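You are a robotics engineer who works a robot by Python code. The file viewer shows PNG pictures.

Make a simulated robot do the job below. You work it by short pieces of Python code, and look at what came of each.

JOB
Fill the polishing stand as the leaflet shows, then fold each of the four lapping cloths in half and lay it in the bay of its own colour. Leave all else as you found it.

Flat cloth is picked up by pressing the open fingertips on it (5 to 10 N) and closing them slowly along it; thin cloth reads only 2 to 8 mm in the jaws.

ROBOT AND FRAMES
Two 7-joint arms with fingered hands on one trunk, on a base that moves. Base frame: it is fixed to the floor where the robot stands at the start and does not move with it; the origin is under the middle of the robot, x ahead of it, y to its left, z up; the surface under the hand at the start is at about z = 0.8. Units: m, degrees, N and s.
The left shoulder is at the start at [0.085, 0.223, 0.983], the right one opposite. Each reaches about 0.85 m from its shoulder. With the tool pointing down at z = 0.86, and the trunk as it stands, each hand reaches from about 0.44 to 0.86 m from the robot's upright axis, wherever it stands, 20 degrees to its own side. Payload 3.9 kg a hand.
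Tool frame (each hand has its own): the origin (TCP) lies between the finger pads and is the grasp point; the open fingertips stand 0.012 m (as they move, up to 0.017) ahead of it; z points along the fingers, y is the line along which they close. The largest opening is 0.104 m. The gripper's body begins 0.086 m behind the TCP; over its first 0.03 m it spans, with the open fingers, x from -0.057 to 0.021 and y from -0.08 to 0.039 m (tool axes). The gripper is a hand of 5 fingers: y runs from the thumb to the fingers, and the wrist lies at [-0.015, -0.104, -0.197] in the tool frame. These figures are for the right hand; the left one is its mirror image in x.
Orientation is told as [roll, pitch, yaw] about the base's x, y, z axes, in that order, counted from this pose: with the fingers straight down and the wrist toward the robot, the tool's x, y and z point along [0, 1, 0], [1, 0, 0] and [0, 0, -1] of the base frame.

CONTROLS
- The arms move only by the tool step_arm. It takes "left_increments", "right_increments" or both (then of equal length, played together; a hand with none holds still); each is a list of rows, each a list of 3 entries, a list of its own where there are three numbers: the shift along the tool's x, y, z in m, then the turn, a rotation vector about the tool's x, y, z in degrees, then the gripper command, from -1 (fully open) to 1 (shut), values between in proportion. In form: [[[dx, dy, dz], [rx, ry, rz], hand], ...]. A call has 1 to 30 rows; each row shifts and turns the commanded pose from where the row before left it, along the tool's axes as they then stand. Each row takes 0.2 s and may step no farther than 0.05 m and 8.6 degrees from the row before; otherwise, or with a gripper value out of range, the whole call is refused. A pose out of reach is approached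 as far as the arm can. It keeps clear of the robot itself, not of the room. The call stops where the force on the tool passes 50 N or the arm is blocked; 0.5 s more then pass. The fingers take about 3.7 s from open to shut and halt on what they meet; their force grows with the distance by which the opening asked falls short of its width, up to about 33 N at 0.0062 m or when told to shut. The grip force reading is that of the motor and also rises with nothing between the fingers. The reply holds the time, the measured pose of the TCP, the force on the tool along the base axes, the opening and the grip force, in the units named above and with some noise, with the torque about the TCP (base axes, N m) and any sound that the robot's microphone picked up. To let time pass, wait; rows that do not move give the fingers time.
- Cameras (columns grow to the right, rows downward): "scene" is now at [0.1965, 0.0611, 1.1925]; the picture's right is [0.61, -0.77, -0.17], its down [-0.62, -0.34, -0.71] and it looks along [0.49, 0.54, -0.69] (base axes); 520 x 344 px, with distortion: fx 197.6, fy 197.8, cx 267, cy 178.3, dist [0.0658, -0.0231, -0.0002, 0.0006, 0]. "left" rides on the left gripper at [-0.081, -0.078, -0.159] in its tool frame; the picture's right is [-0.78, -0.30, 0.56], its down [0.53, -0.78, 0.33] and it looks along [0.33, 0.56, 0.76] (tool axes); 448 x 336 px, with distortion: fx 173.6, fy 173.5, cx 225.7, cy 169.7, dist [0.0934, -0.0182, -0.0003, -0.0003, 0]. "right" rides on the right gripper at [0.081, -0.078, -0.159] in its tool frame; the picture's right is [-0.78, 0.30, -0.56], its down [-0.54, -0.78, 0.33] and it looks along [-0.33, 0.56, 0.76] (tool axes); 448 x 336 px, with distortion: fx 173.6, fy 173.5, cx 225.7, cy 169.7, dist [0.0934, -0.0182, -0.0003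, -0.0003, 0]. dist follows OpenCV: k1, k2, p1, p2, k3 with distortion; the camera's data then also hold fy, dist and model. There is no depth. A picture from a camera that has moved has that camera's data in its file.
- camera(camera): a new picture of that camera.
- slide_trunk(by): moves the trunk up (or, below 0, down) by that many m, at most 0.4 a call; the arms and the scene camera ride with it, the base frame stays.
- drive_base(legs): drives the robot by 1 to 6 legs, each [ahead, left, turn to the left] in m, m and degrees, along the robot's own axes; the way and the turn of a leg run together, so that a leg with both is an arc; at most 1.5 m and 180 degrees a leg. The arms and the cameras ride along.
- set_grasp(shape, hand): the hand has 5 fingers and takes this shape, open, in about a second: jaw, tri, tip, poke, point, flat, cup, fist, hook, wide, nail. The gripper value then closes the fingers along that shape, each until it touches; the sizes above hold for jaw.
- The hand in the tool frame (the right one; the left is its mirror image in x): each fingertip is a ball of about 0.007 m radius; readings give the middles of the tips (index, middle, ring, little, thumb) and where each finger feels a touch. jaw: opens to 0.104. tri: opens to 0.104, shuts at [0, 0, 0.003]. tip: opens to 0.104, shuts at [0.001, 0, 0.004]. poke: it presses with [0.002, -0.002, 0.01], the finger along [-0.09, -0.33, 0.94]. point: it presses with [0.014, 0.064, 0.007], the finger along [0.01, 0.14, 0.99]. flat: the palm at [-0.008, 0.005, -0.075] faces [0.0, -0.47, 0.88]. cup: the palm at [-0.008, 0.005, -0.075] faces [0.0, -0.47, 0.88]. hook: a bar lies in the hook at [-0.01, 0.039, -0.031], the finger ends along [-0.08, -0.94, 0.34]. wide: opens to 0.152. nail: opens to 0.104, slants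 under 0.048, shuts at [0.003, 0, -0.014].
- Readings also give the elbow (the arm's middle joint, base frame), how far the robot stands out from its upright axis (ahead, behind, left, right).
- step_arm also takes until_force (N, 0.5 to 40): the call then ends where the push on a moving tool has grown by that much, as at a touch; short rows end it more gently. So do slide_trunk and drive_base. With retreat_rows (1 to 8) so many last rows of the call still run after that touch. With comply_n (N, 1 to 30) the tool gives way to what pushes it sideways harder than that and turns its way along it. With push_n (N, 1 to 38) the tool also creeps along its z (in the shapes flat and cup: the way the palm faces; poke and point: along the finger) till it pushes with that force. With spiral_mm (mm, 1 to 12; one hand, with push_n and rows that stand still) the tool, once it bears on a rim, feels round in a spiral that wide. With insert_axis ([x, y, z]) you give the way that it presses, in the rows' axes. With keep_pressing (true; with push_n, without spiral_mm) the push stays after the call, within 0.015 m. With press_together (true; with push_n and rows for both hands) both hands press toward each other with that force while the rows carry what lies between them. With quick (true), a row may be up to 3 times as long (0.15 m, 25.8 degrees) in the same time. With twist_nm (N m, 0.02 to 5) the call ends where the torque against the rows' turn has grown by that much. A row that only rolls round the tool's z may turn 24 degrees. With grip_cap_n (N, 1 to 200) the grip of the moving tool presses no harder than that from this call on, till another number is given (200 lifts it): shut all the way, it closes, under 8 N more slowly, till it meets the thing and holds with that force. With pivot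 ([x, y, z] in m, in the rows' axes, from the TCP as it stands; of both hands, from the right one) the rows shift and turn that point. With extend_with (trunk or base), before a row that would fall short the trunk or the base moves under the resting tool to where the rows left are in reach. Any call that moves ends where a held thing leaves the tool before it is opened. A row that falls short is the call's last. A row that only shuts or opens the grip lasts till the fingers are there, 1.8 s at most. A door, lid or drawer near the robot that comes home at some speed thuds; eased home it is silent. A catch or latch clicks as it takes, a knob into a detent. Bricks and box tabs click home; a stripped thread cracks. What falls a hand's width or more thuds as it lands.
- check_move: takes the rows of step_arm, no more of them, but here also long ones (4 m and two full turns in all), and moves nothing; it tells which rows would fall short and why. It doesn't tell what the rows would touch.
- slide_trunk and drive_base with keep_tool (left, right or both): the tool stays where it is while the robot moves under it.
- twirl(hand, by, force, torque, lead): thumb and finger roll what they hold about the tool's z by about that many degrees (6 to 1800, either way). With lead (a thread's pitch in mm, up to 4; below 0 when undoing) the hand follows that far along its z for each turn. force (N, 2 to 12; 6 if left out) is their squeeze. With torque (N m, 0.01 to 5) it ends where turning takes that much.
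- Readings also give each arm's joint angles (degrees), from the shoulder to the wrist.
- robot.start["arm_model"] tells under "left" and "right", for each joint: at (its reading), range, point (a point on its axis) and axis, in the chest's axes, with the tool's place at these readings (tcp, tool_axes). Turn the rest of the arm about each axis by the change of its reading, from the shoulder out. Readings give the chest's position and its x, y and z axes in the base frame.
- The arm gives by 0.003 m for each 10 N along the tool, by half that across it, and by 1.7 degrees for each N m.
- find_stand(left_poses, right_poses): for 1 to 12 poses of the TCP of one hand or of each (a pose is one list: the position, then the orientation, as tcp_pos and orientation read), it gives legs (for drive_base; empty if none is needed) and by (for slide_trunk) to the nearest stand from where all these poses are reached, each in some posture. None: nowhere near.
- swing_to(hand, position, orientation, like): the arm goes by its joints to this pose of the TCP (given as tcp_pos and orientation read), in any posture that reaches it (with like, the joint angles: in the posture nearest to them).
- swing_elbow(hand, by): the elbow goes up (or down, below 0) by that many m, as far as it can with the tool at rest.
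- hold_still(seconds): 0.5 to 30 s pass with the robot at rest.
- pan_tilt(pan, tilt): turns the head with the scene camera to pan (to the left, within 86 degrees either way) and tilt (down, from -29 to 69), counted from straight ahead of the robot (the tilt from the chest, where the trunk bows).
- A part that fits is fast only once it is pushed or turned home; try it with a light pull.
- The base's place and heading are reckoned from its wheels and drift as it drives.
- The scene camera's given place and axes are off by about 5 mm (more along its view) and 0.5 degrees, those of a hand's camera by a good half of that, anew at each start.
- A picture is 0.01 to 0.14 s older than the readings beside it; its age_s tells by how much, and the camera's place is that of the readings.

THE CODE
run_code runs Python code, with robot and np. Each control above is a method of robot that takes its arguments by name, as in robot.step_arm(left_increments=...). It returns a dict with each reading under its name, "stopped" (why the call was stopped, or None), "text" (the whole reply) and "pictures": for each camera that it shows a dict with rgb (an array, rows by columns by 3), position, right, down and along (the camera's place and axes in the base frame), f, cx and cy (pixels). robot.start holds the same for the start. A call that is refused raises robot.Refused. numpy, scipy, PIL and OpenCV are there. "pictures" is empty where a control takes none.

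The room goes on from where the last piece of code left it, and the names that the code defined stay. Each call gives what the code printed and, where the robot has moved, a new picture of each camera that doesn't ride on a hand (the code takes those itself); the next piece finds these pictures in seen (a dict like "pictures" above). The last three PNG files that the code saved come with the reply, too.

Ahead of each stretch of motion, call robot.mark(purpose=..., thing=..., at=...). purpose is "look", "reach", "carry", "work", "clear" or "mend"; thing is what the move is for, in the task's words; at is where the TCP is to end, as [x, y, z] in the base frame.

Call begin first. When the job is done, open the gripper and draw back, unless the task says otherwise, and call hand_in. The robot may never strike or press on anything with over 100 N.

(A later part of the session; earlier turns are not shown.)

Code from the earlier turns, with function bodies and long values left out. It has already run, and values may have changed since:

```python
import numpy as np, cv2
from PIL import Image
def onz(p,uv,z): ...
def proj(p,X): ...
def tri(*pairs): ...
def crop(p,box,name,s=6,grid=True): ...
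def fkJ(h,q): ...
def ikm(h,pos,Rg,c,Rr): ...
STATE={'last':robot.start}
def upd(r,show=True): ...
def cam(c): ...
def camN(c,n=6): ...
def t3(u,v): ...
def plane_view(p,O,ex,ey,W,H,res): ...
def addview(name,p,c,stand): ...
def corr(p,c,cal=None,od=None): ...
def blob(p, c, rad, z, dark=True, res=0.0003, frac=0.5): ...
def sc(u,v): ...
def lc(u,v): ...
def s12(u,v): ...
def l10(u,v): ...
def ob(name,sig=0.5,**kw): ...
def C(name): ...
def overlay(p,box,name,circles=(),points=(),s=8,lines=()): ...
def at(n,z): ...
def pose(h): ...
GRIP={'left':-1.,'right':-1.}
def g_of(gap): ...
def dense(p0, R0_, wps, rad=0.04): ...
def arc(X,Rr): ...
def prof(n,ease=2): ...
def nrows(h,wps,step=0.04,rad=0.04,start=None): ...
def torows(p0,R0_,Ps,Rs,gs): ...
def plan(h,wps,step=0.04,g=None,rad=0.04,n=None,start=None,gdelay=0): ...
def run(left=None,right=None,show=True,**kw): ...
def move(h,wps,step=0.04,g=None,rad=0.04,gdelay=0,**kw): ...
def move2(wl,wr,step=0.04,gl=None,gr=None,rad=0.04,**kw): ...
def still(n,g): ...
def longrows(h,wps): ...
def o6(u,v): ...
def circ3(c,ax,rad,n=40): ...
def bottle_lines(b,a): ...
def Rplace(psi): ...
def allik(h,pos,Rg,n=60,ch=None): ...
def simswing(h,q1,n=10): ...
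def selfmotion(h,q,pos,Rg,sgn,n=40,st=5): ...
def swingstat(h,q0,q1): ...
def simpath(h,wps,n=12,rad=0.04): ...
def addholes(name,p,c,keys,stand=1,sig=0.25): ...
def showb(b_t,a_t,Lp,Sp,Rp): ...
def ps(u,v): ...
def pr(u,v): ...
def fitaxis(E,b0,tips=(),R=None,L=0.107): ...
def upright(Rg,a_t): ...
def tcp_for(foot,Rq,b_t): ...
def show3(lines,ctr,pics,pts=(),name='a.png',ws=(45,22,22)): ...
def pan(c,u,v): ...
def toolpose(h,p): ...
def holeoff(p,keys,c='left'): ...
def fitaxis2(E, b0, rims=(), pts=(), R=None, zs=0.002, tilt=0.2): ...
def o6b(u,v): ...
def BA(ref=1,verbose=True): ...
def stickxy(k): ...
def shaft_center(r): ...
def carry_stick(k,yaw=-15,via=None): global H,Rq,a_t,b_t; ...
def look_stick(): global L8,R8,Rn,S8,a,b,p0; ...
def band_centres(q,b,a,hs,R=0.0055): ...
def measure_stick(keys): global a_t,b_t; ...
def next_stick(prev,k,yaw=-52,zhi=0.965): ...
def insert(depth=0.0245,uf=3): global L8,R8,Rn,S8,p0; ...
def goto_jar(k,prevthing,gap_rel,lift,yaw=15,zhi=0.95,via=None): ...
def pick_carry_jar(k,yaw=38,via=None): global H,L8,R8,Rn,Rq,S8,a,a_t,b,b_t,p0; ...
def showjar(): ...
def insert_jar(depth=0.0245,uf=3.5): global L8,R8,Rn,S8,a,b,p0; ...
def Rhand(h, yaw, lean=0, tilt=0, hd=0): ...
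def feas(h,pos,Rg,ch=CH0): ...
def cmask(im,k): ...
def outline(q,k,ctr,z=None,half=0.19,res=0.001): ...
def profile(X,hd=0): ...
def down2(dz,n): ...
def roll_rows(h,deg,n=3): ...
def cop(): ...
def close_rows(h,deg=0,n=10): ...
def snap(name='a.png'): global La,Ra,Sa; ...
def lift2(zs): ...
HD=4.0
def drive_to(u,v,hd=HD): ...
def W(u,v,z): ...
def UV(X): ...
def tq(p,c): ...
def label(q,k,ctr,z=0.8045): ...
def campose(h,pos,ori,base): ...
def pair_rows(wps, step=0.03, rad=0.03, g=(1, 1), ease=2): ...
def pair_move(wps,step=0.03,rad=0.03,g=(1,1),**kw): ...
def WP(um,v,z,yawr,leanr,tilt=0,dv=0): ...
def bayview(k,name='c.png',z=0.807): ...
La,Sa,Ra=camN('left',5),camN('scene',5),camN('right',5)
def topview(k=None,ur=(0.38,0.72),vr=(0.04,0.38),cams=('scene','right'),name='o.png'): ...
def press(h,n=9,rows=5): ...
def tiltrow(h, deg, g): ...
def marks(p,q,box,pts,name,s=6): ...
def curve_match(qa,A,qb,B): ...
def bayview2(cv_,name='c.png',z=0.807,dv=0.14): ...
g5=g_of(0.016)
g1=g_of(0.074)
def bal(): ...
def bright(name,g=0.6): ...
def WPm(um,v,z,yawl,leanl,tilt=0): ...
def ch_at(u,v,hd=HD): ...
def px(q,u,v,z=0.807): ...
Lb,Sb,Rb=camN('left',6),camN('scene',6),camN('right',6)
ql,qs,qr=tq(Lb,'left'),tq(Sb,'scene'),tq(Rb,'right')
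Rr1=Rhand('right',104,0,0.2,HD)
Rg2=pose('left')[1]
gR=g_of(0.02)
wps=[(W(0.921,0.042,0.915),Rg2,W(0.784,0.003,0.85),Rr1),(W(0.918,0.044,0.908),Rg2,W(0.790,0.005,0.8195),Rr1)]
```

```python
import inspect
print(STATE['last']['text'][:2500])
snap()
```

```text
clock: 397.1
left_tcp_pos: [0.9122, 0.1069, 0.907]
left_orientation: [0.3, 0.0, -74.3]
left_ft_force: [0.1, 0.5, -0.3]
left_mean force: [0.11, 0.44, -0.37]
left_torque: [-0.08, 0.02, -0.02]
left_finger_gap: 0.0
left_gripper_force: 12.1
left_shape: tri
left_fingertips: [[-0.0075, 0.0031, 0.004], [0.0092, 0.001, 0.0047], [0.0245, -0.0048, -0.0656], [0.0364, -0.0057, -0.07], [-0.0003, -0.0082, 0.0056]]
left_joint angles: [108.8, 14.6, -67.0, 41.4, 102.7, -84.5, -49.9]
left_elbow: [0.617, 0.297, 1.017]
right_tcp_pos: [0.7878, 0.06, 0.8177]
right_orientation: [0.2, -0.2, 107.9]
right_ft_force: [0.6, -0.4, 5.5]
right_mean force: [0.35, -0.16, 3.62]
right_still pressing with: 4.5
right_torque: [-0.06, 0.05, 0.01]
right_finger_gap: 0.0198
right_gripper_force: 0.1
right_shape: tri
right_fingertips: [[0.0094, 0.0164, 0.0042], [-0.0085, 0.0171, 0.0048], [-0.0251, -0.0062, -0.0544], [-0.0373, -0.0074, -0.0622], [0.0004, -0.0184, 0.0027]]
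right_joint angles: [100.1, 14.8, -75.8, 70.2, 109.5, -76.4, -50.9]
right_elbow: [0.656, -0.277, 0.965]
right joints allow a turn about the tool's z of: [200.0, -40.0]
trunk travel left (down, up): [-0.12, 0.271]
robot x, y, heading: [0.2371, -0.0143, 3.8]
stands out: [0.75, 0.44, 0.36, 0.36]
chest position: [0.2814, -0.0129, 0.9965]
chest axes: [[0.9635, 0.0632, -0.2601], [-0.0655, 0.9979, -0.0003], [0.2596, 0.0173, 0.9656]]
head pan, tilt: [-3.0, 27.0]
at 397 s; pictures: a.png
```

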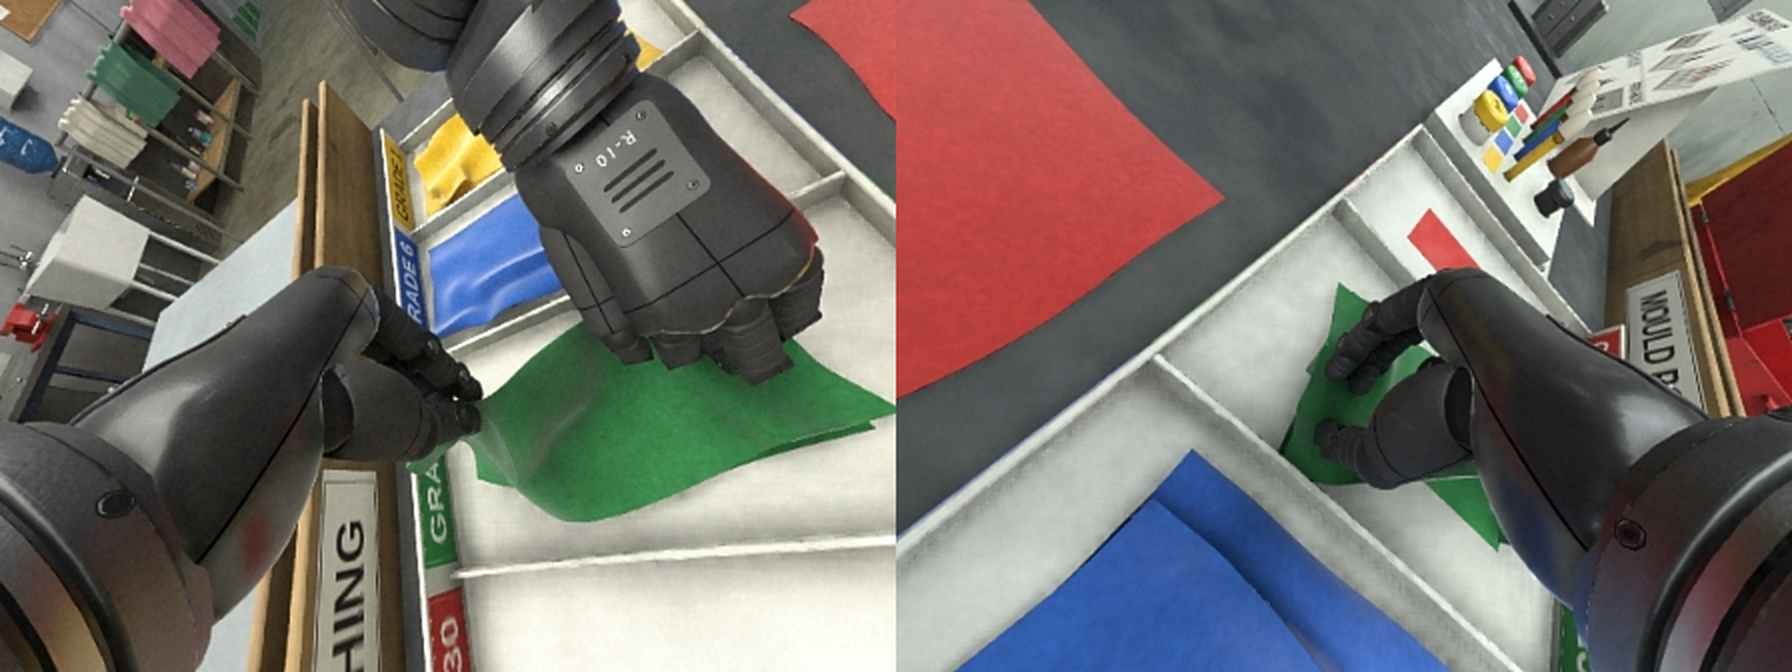

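```python
Image.fromarray(Sa['rgb']).resize((1560,1032),Image.LANCZOS).save('s.png')
bayview2(0.04)
print(GRIP, gR, g1, g5)
```

```text
{'left': 1.0, 'right': 0.6153846153846154} 0.6153846153846154 -0.42307692307692313 0.6923076923076923
at 397 s; pictures: s.png, t.png, c.png
```

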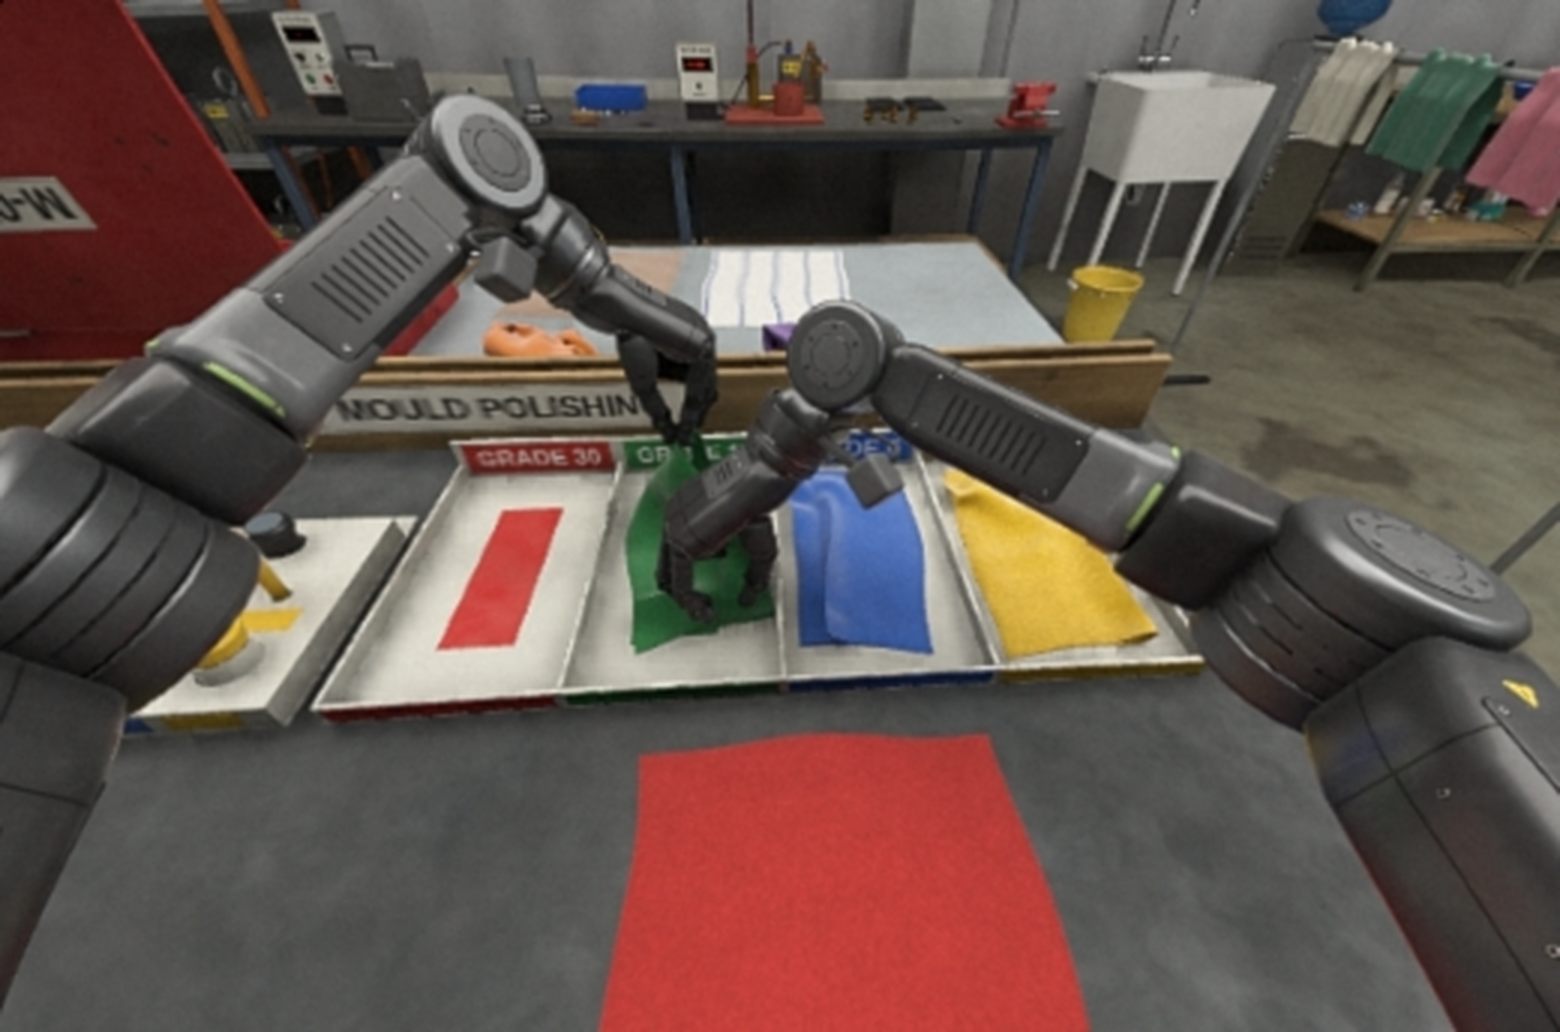

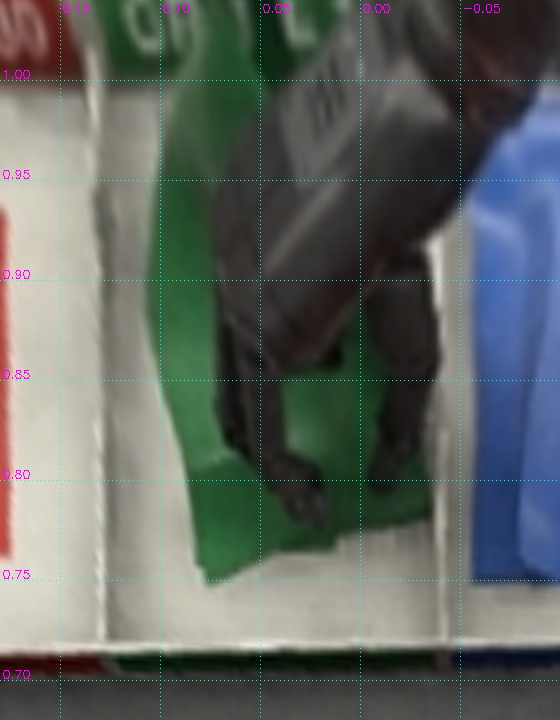

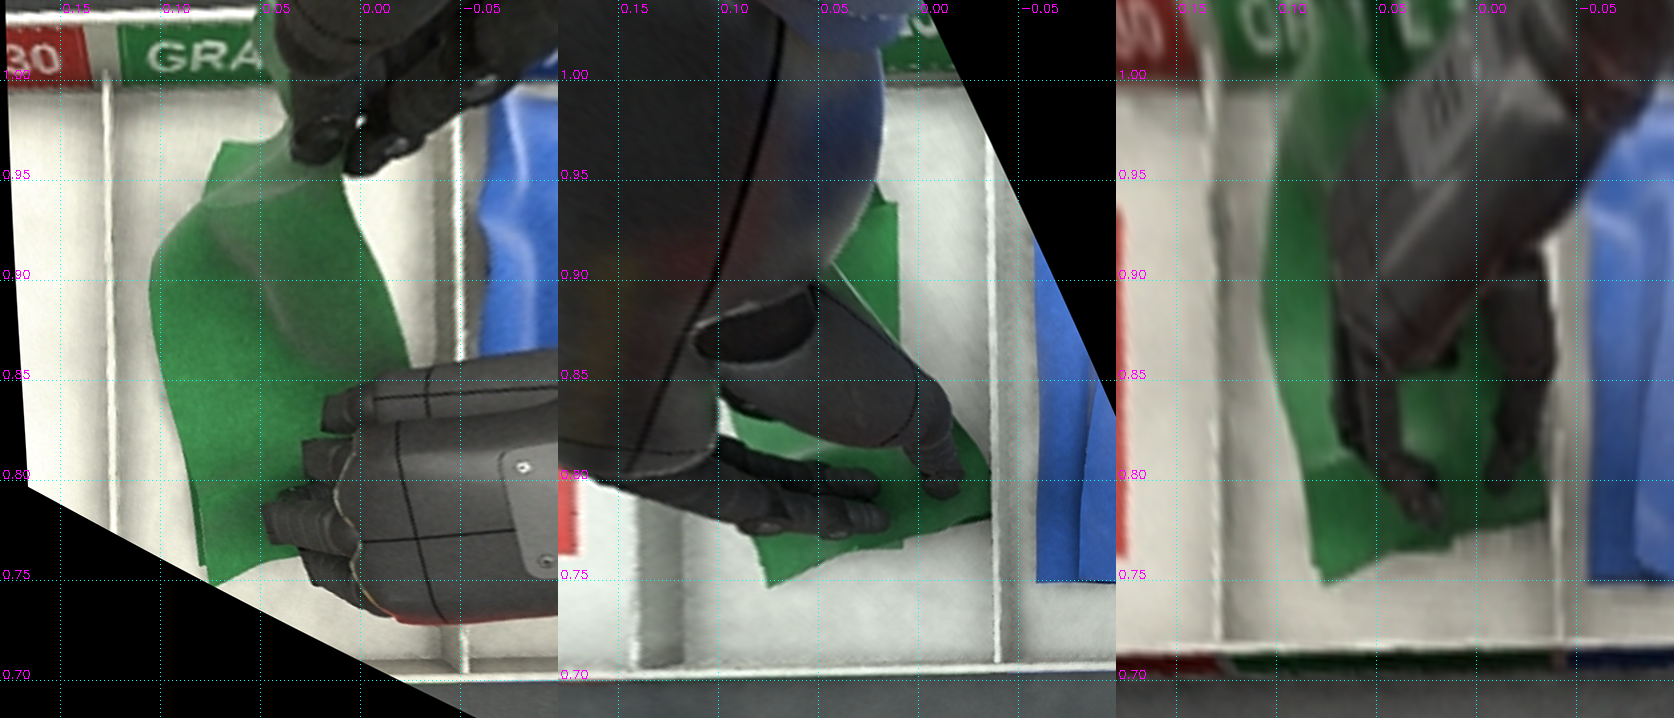

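```python
robot.mark(purpose='mend',thing='green lapping cloth',at=W(0.866,0.098,0.914).tolist())
zR=pose('right')[0][2]
r=pair_move([(W(0.866,0.098,0.914),Rhand('left',-74,0,0,HD),W(0.750,0.018,zR),Rhand('right',90,0,0,HD))],step=0.014,g=(1,gR))
snap(); bayview2(0.04)
```

```text
stopped: None t 399.4
  left [0.856  0.1585 0.9143] [0.0, -0.4, -69.6] F [0.0, 0.2, -0.6] gap 0.0 gf 12.0 q [106.  32. -67.  68. 104. -82. -36.]
  right [0.7465 0.0712 0.817 ] [-0.1, -0.3, 94.5] F [0.5, 0.5, 2.3] gap 0.0187 gf 9.1 q [100.  20. -78.  88. 101. -66. -26.]
  | left joints allow a turn about the tool's z of: [50.0, -180.0]
  | right joints allow a turn about the tool's z of: [200.0, -80.0]
at 400 s; pictures: scene, a.png, t.png, c.png
```

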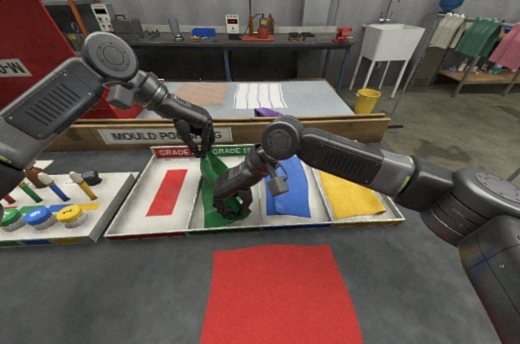

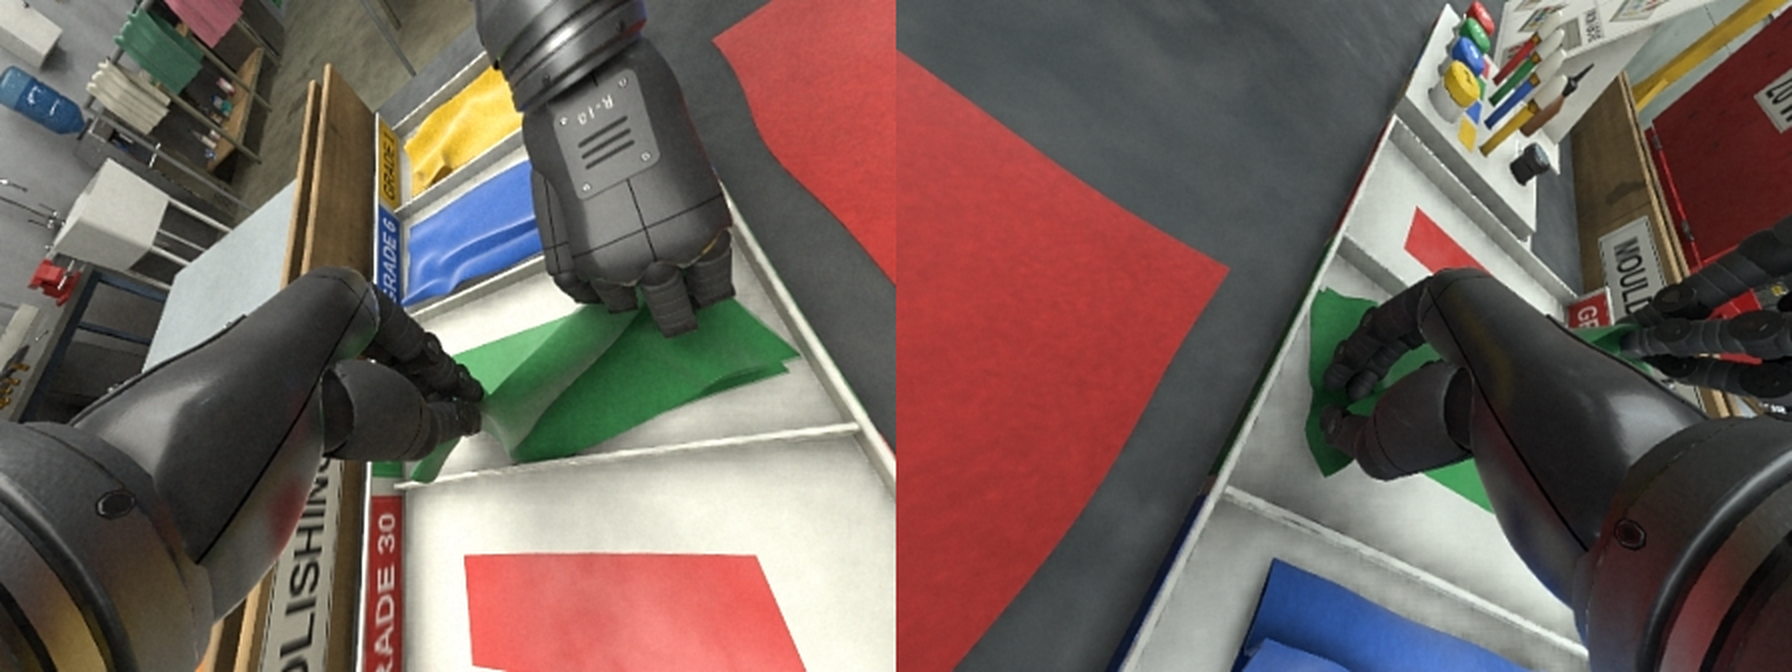

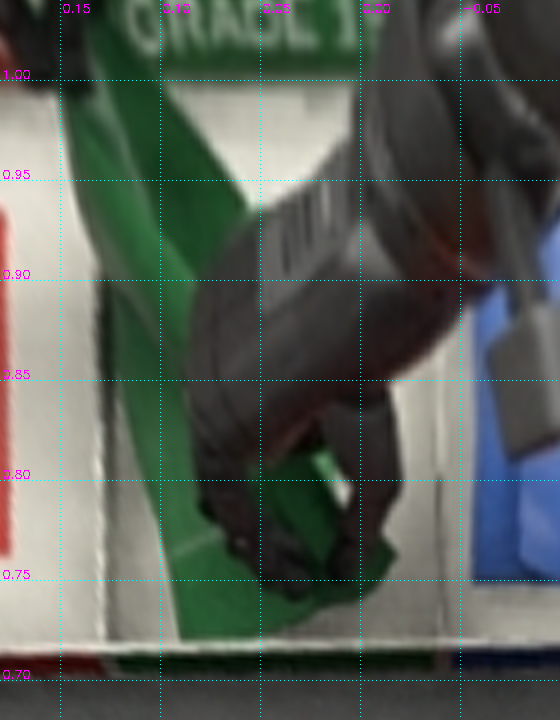

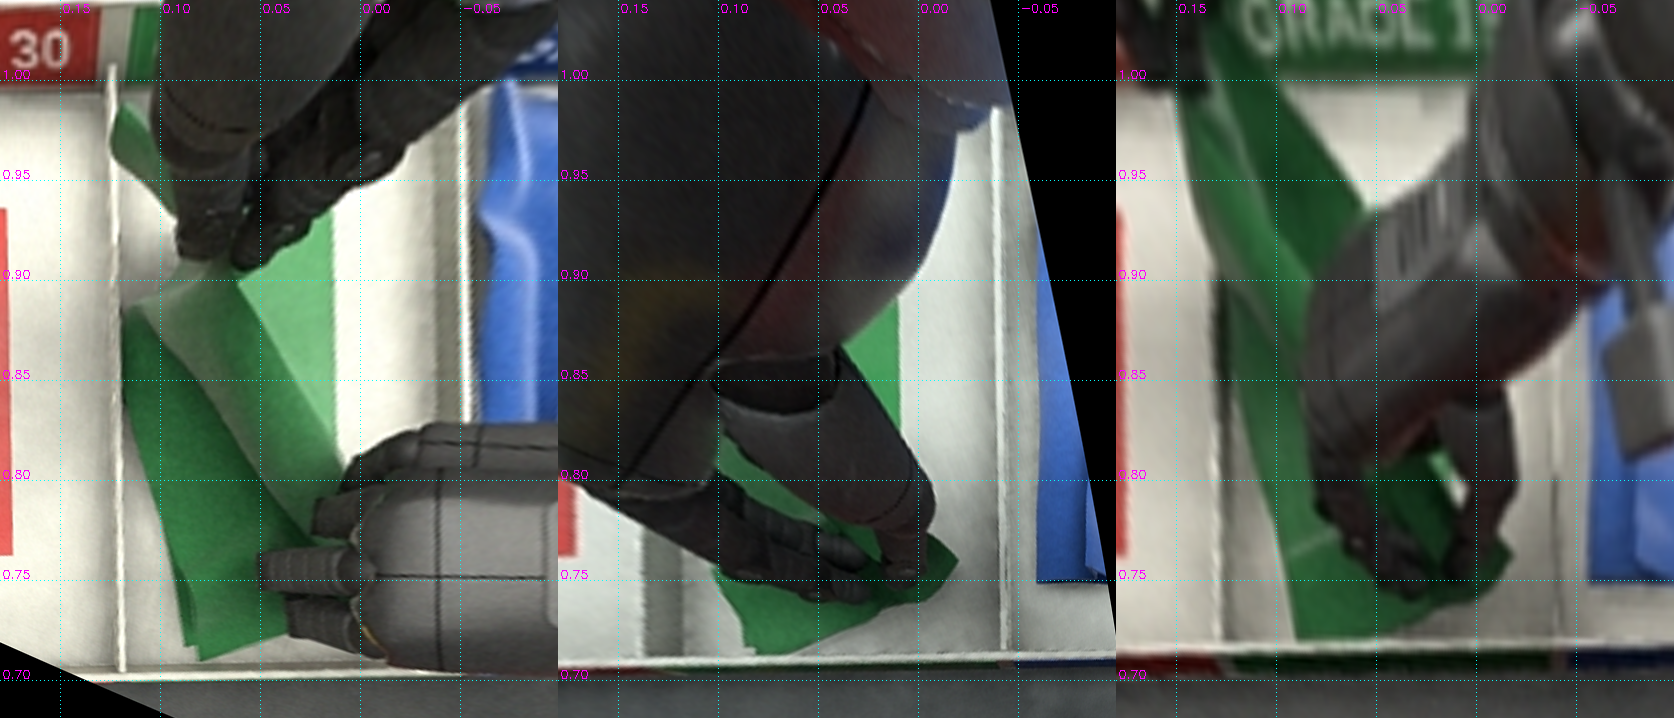

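```python
La4,Sa4,Ra4=camN('left',5),camN('scene',5),camN('right',5)
crop(La4,(180,130,420,260),'a1.png',s=6)
crop(Sa4,(180,135,280,240),'a2.png',s=9)
crop(Ra4,(300,110,448,270),'a3.png',s=6)
```

```text
at 400 s; pictures: a1.png, a2.png, a3.png
```

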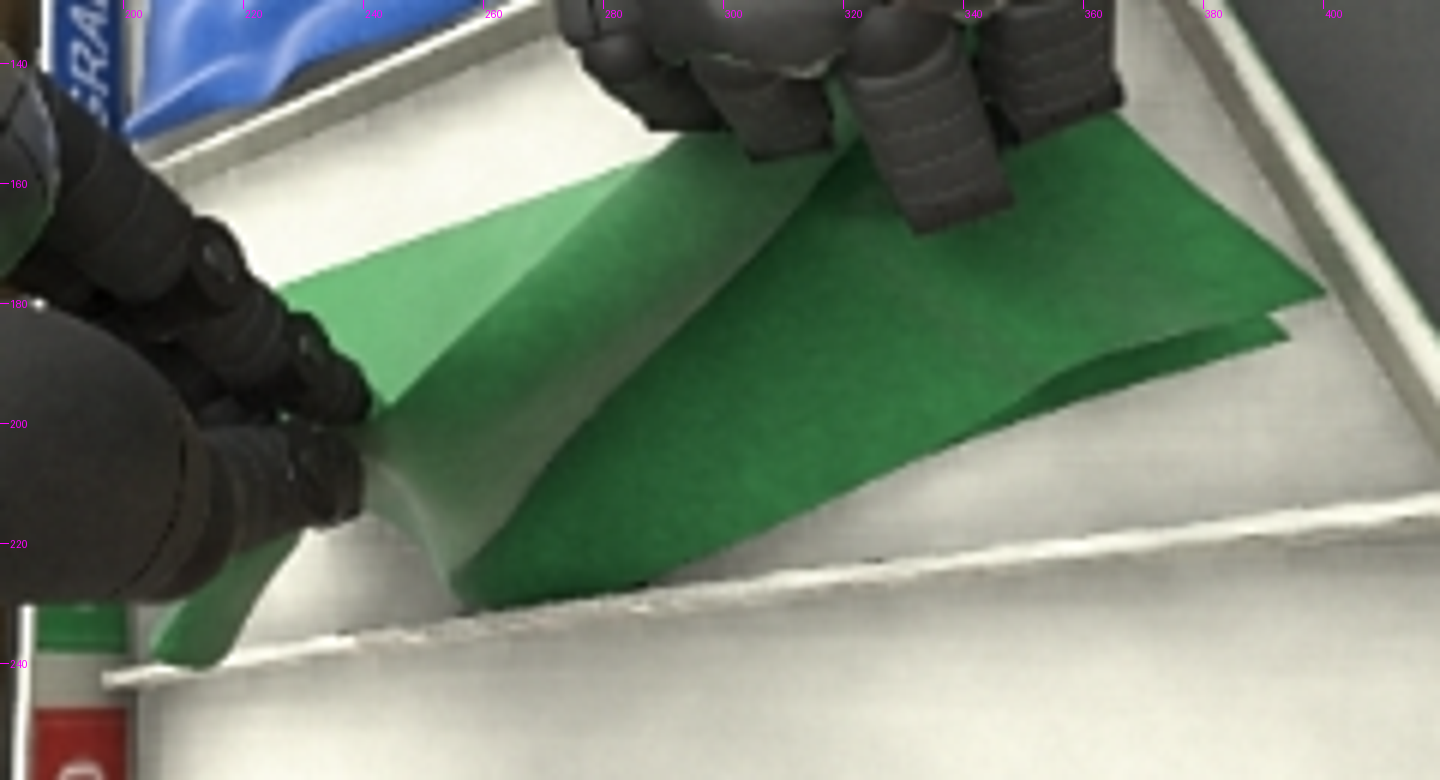

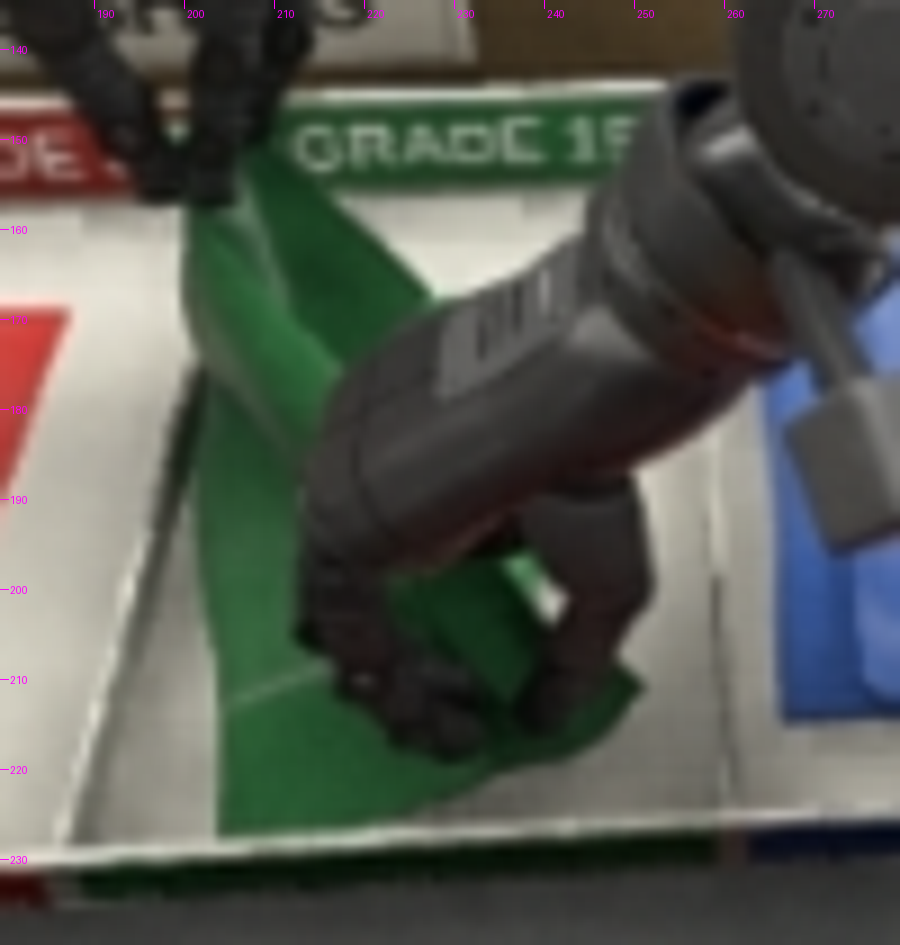

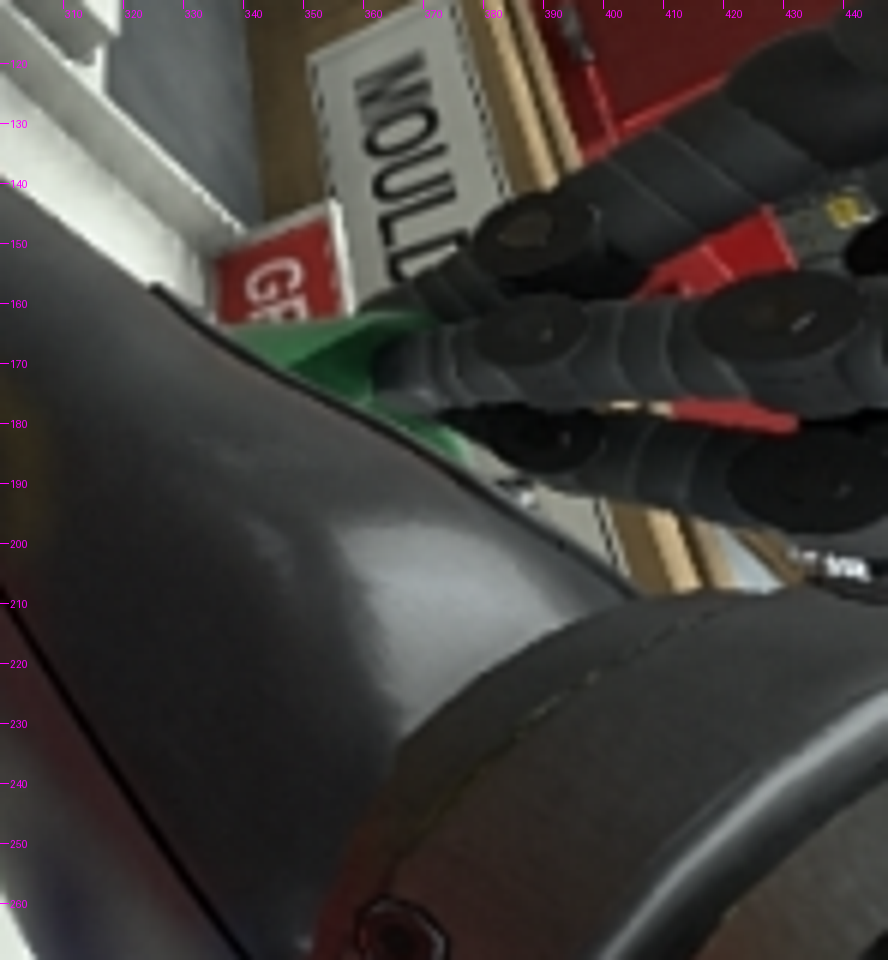

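```python
robot.mark(purpose='mend',thing='green lapping cloth',at=W(0.848,0.086,0.942).tolist())
rows=plan('left',[(W(0.848,0.086,0.942),Rhand('left',-74,14,0,HD))],0.012,1)
t=robot.check_move(left_increments=rows)['text']; print(t)
if t.startswith('every'):
    run(left=rows)
    snap()
    crop(La,(160,110,420,290),'a1.png',s=5)
    crop(Sa,(170,120,280,240),'a2.png',s=8)
```

```text
every row is in reach
left fingertips at the last pose, as now bent (base frame): [[0.835, 0.14, 0.937], [0.852, 0.147, 0.94], [0.846, 0.157, 1.012], [0.856, 0.162, 1.018], [0.839, 0.153, 0.937]]
stopped: None t 403.3
  left [0.841  0.1447 0.9423] [13.1, -3.8, -70.4] F [0.2, -0.2, -2.3] gap 0.0 gf 11.9 q [107.  38. -67.  85.  98. -73. -31.]
  | left joints allow a turn about the tool's z of: [80.0, -220.0]
at 403 s; pictures: scene, a.png, a1.png, a2.png
```

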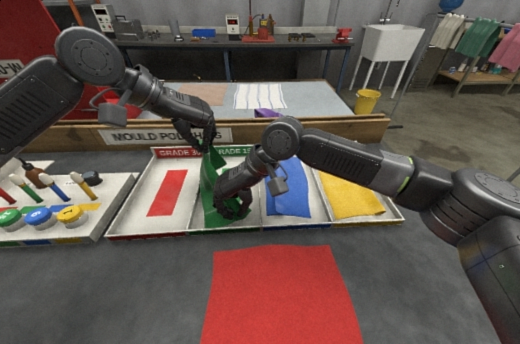

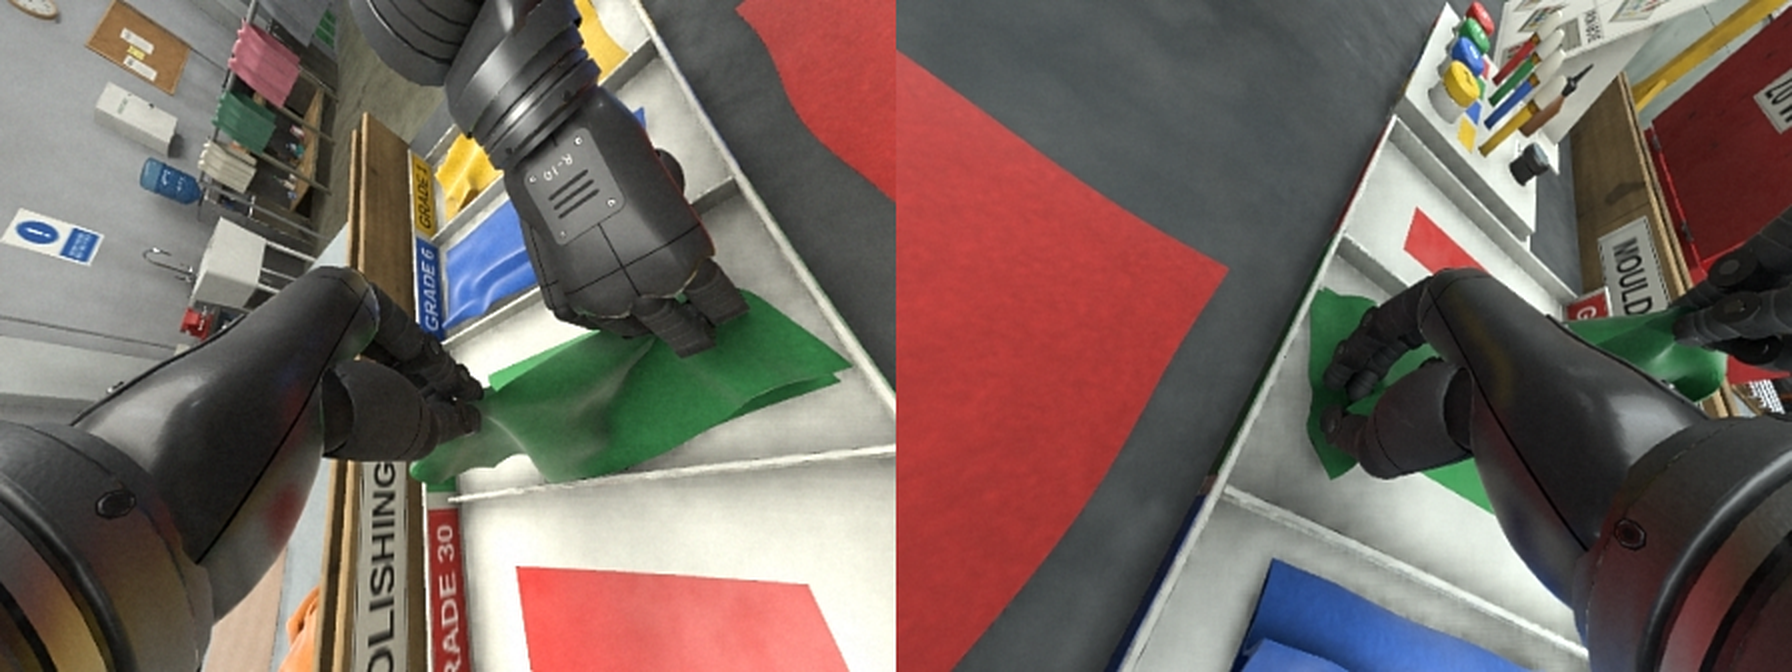

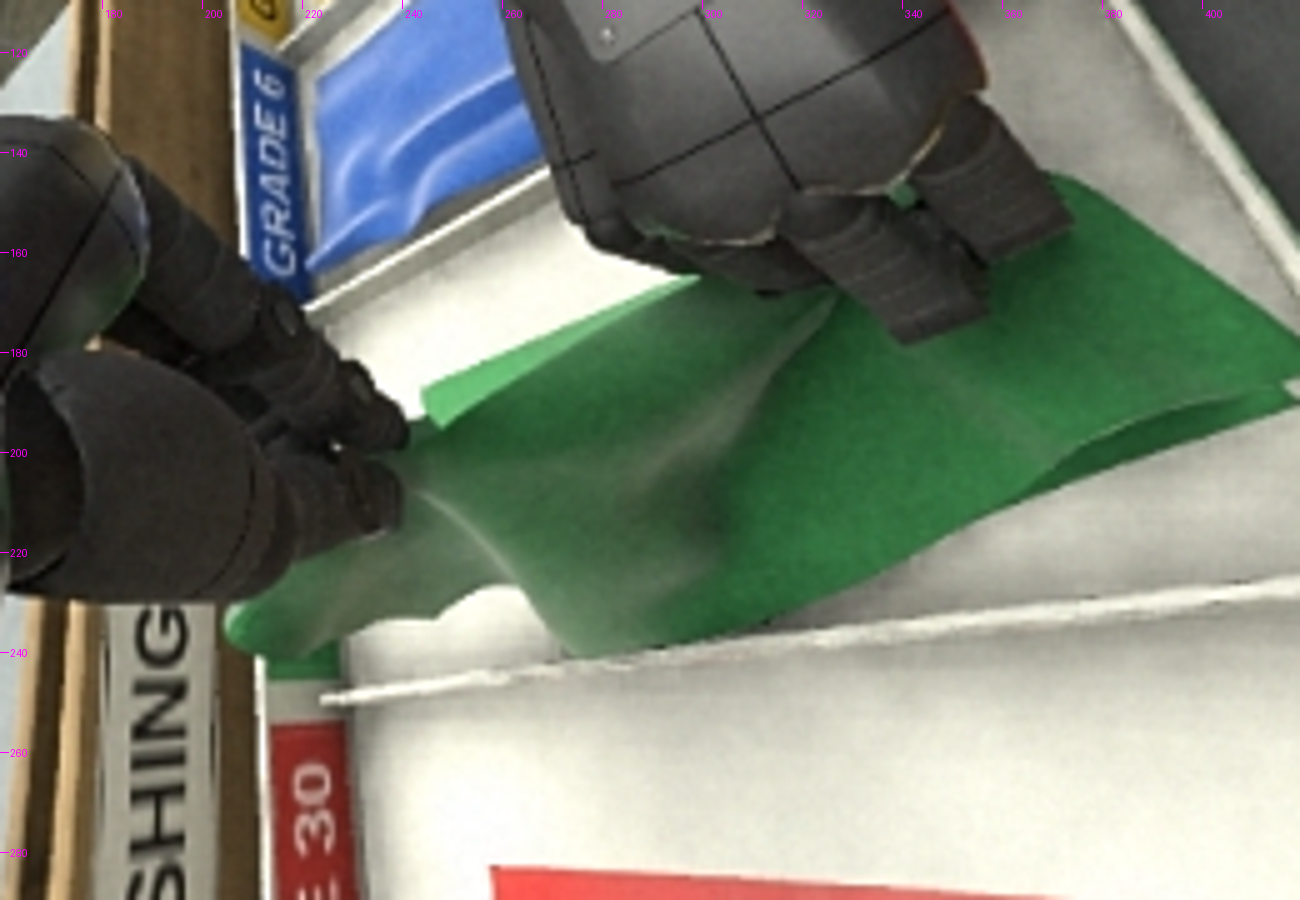

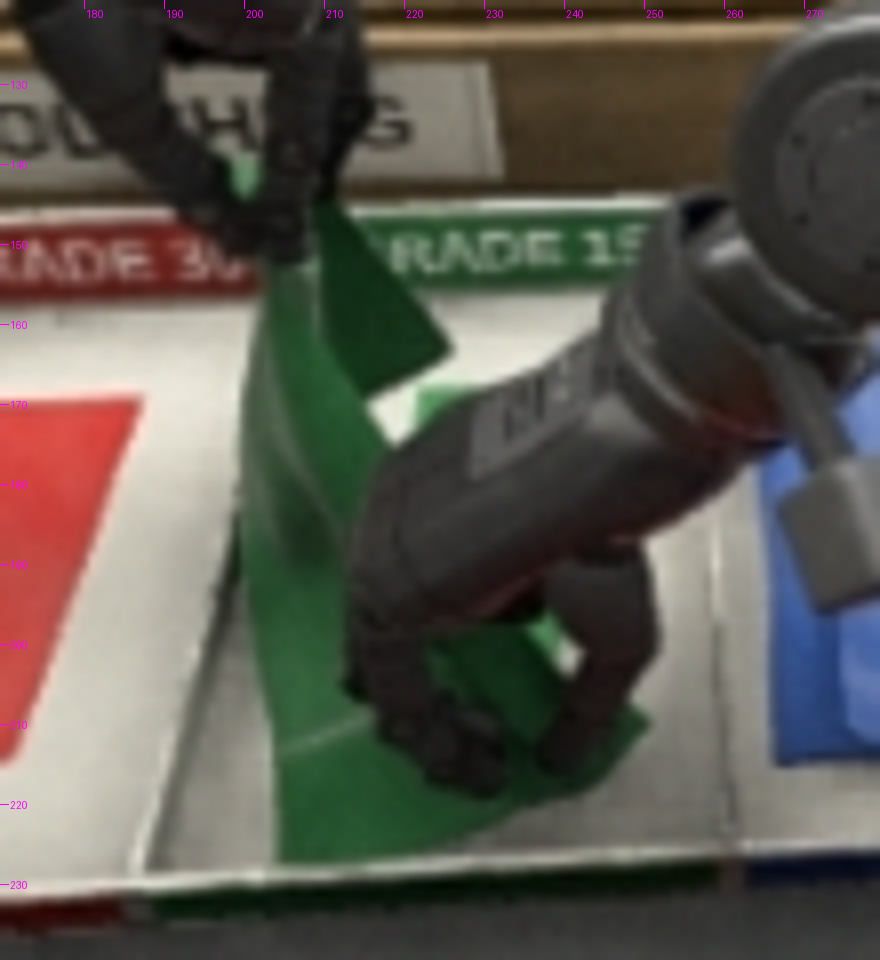

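```python
qL,qS,qR=tq(La,'left'),tq(Sa,'scene'),tq(Ra,'right')
P=UV(pose('left')[0]); print(P, qS['position'], qL['position'])
for nm,q,px in (('lower corner',qS,(226,163.5)),('upper corner?',qL,(247,233)),('fold end',qL,(205,235)),('hem bulge',qL,(275,240)),('hem inner',qL,(260,226))):
    print(nm)
    for z in (0.81,0.82,0.83,0.84,0.85,0.86,0.88,0.90,0.92,0.94,0.96):
        X=onz(q,px,z); print('   ',X.round(3),'d %.3f'%np.linalg.norm(X-P),'L',np.ravel(proj(qL,X[None])).round(0),'S',np.ravel(proj(qS,X[None])).round(0),'R',np.ravel(proj(qR,X[None])).round(0))
crop(Ra,(320,120,448,240),'a3.png',s=7)
```

```text
[0.84904513 0.08568232 0.9423    ] [ 0.44880486 -0.03716613  1.20208234] [0.7174021  0.13768202 1.07040415]
lower corner
    [0.956 0.063 0.81 ] d 0.171 L [239. 213.] S [226. 163.] R [328. 238.]
    [0.943 0.06  0.82 ] d 0.156 L [241. 209.] S [226. 163.] R [329. 236.]
    [0.93  0.058 0.83 ] d 0.141 L [242. 206.] S [226. 163.] R [331. 234.]
    [0.917 0.055 0.84 ] d 0.126 L [243. 202.] S [226. 163.] R [333. 231.]
    [0.904 0.052 0.85 ] d 0.112 L [244. 198.] S [226. 163.] R [335. 228.]
    [0.891 0.05  0.86 ] d 0.099 L [246. 193.] S [226. 163.] R [337. 225.]
    [0.865 0.045 0.88 ] d 0.076 L [250. 183.] S [226. 163.] R [343. 218.]
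    [0.839 0.04  0.9  ] d 0.063 L [254. 170.] S [226. 163.] R [351. 208.]
    [0.813 0.035 0.92 ] d 0.066 L [260. 153.] S [226. 163.] R [361. 194.]
    [0.788 0.03  0.94 ] d 0.083 L [268. 131.] S [226. 163.] R [377. 174.]
    [0.762 0.024 0.96 ] d 0.108 L [279. 101.] S [226. 163.] R [402. 141.]
upper corner?
    [0.942 0.102 0.81 ] d 0.163 L [247. 233.] S [213. 166.] R [322. 212.]
    [0.933 0.104 0.82 ] d 0.150 L [247. 233.] S [211. 166.] R [325. 208.]
    [0.925 0.105 0.83 ] d 0.137 L [247. 233.] S [210. 165.] R [328. 204.]
    [0.916 0.106 0.84 ] d 0.124 L [247. 233.] S [208. 164.] R [331. 199.]
    [0.908 0.108 0.85 ] d 0.112 L [247. 233.] S [207. 163.] R [334. 194.]
    [0.899 0.109 0.86 ] d 0.099 L [247. 233.] S [205. 162.] R [338. 189.]
    [0.882 0.112 0.88 ] d 0.075 L [247. 233.] S [201. 160.] R [346. 177.]
    [0.864 0.115 0.9  ] d 0.053 L [247. 233.] S [197. 158.] R [356. 163.]
    [0.847 0.117 0.92 ] d 0.039 L [247. 233.] S [192. 156.] R [369. 146.]
    [0.83 0.12 0.94] d 0.039 L [247. 233.] S [187. 153.] R [384. 125.]
    [0.813 0.123 0.96 ] d 0.055 L [247. 233.] S [181. 150.] R [404.  98.]
fold end
    [1.071 0.09  0.81 ] d 0.259 L [205. 235.] S [221. 144.] R [366. 251.]
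    [1.058 0.092 0.82 ] d 0.242 L [205. 235.] S [220. 144.] R [368. 247.]
    [1.044 0.094 0.83 ] d 0.225 L [205. 235.] S [219. 143.] R [371. 242.]
    [1.031 0.096 0.84 ] d 0.209 L [205. 235.] S [217. 143.] R [373. 238.]
    [1.017 0.097 0.85 ] d 0.192 L [205. 235.] S [215. 142.] R [376. 233.]
    [1.003 0.099 0.86 ] d 0.175 L [205. 235.] S [214. 142.] R [379. 228.]
    [0.976 0.103 0.88 ] d 0.143 L [205. 235.] S [210. 141.] R [386. 216.]
    [0.949 0.106 0.9  ] d 0.111 L [205. 235.] S [206. 140.] R [394. 202.]
    [0.922 0.11  0.92 ] d 0.080 L [205. 235.] S [201. 139.] R [404. 186.]
    [0.895 0.114 0.94 ] d 0.054 L [205. 235.] S [196. 138.] R [417. 165.]
    [0.867 0.117 0.96 ] d 0.041 L [205. 235.] S [190. 136.] R [433. 139.]
hem bulge
    [0.886 0.119 0.81 ] d 0.141 L [275. 240.] S [204. 179.] R [301. 187.]
    [0.88 0.12 0.82] d 0.131 L [275. 240.] S [203. 178.] R [304. 183.]
    [0.873 0.121 0.83 ] d 0.120 L [275. 240.] S [201. 176.] R [307. 179.]
    [0.867 0.122 0.84 ] d 0.110 L [275. 240.] S [200. 175.] R [311. 175.]
    [0.86  0.122 0.85 ] d 0.100 L [275. 240.] S [198. 174.] R [314. 170.]
    [0.854 0.123 0.86 ] d 0.090 L [275. 240.] S [196. 173.] R [318. 165.]
    [0.841 0.124 0.88 ] d 0.074 L [275. 240.] S [193. 170.] R [327. 153.]
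    [0.828 0.126 0.9  ] d 0.062 L [275. 240.] S [189. 167.] R [338. 139.]
    [0.815 0.127 0.92 ] d 0.058 L [275. 240.] S [185. 164.] R [351. 122.]
    [0.802 0.129 0.94 ] d 0.064 L [275. 240.] S [180. 160.] R [368. 102.]
    [0.789 0.13  0.96 ] d 0.077 L [275. 240.] S [175. 156.] R [389.  75.]
hem inner
    [0.911 0.095 0.81 ] d 0.146 L [260. 226.] S [214. 173.] R [310. 207.]
    [0.903 0.097 0.82 ] d 0.134 L [260. 226.] S [212. 172.] R [313. 203.]
    [0.896 0.098 0.83 ] d 0.122 L [260. 226.] S [211. 171.] R [316. 198.]
    [0.888 0.1   0.84 ] d 0.110 L [260. 226.] S [209. 170.] R [320. 194.]
    [0.881 0.101 0.85 ] d 0.099 L [260. 226.] S [207. 169.] R [323. 189.]
    [0.873 0.103 0.86 ] d 0.088 L [260. 226.] S [205. 168.] R [327. 183.]
    [0.859 0.106 0.88 ] d 0.066 L [260. 226.] S [202. 166.] R [336. 171.]
    [0.844 0.11  0.9  ] d 0.049 L [260. 226.] S [197. 163.] R [347. 156.]
    [0.829 0.113 0.92 ] d 0.041 L [260. 226.] S [192. 160.] R [360. 139.]
    [0.814 0.116 0.94 ] d 0.046 L [260. 226.] S [187. 157.] R [376. 117.]
    [0.799 0.12  0.96 ] d 0.063 L [260. 226.] S [181. 153.] R [397.  90.]
at 403 s; pictures: a3.png
```

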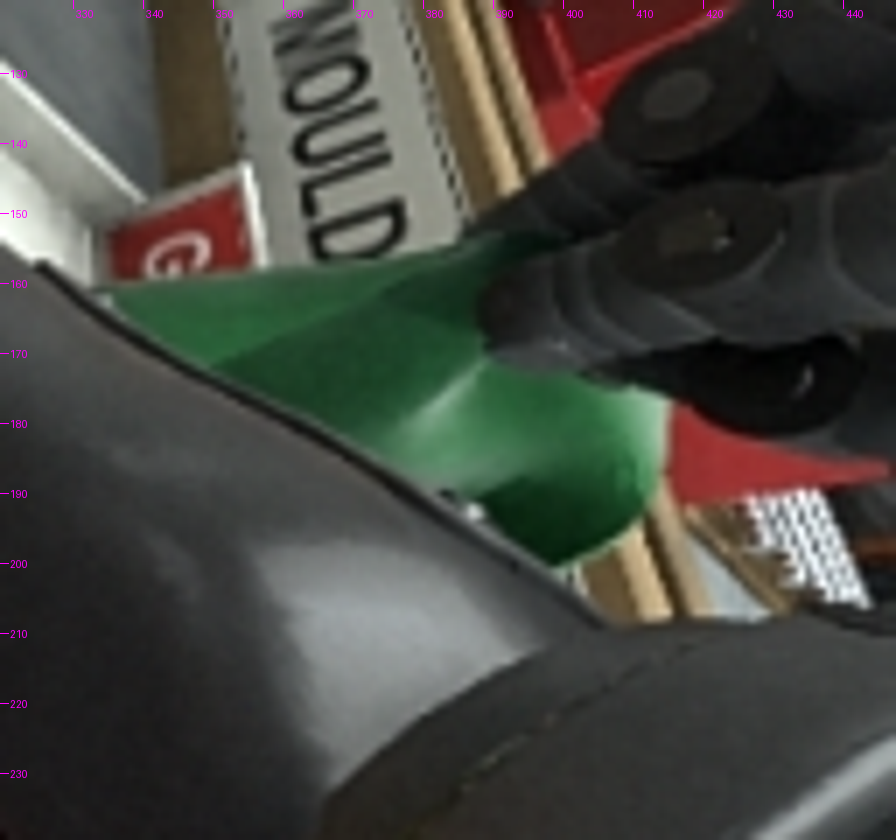

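```python
robot.mark(purpose='mend',thing='green lapping cloth',at=W(0.848,0.100,0.932).tolist())
rows=plan('left',[(W(0.848,0.100,0.932),Rhand('left',-56,10,20,HD))],0.02,1)
t=robot.check_move(left_increments=rows)['text']; print(len(rows),t)
if t.startswith('every'):
    run(left=rows)
    snap()
    crop(La,(160,110,420,290),'a1.png',s=5)
    crop(Sa,(170,120,280,240),'a2.png',s=8)
```

```text
9 every row is in reach
left fingertips at the last pose, as now bent (base frame): [[0.835, 0.154, 0.925], [0.848, 0.165, 0.93], [0.845, 0.153, 1.002], [0.853, 0.159, 1.01], [0.834, 0.168, 0.929]]
stopped: None t 405.6
  left [0.8391 0.1589 0.932 ] [19.9, 11.1, -51.8] F [-0.7, 0.3, -1.0] gap 0.0 gf 11.3 q [115.  34. -77.  89.  81. -82.  -8.]
  | left joints allow a turn about the tool's z of: [80.0, -110.0]
at 406 s; pictures: scene, a.png, a1.png, a2.png
```

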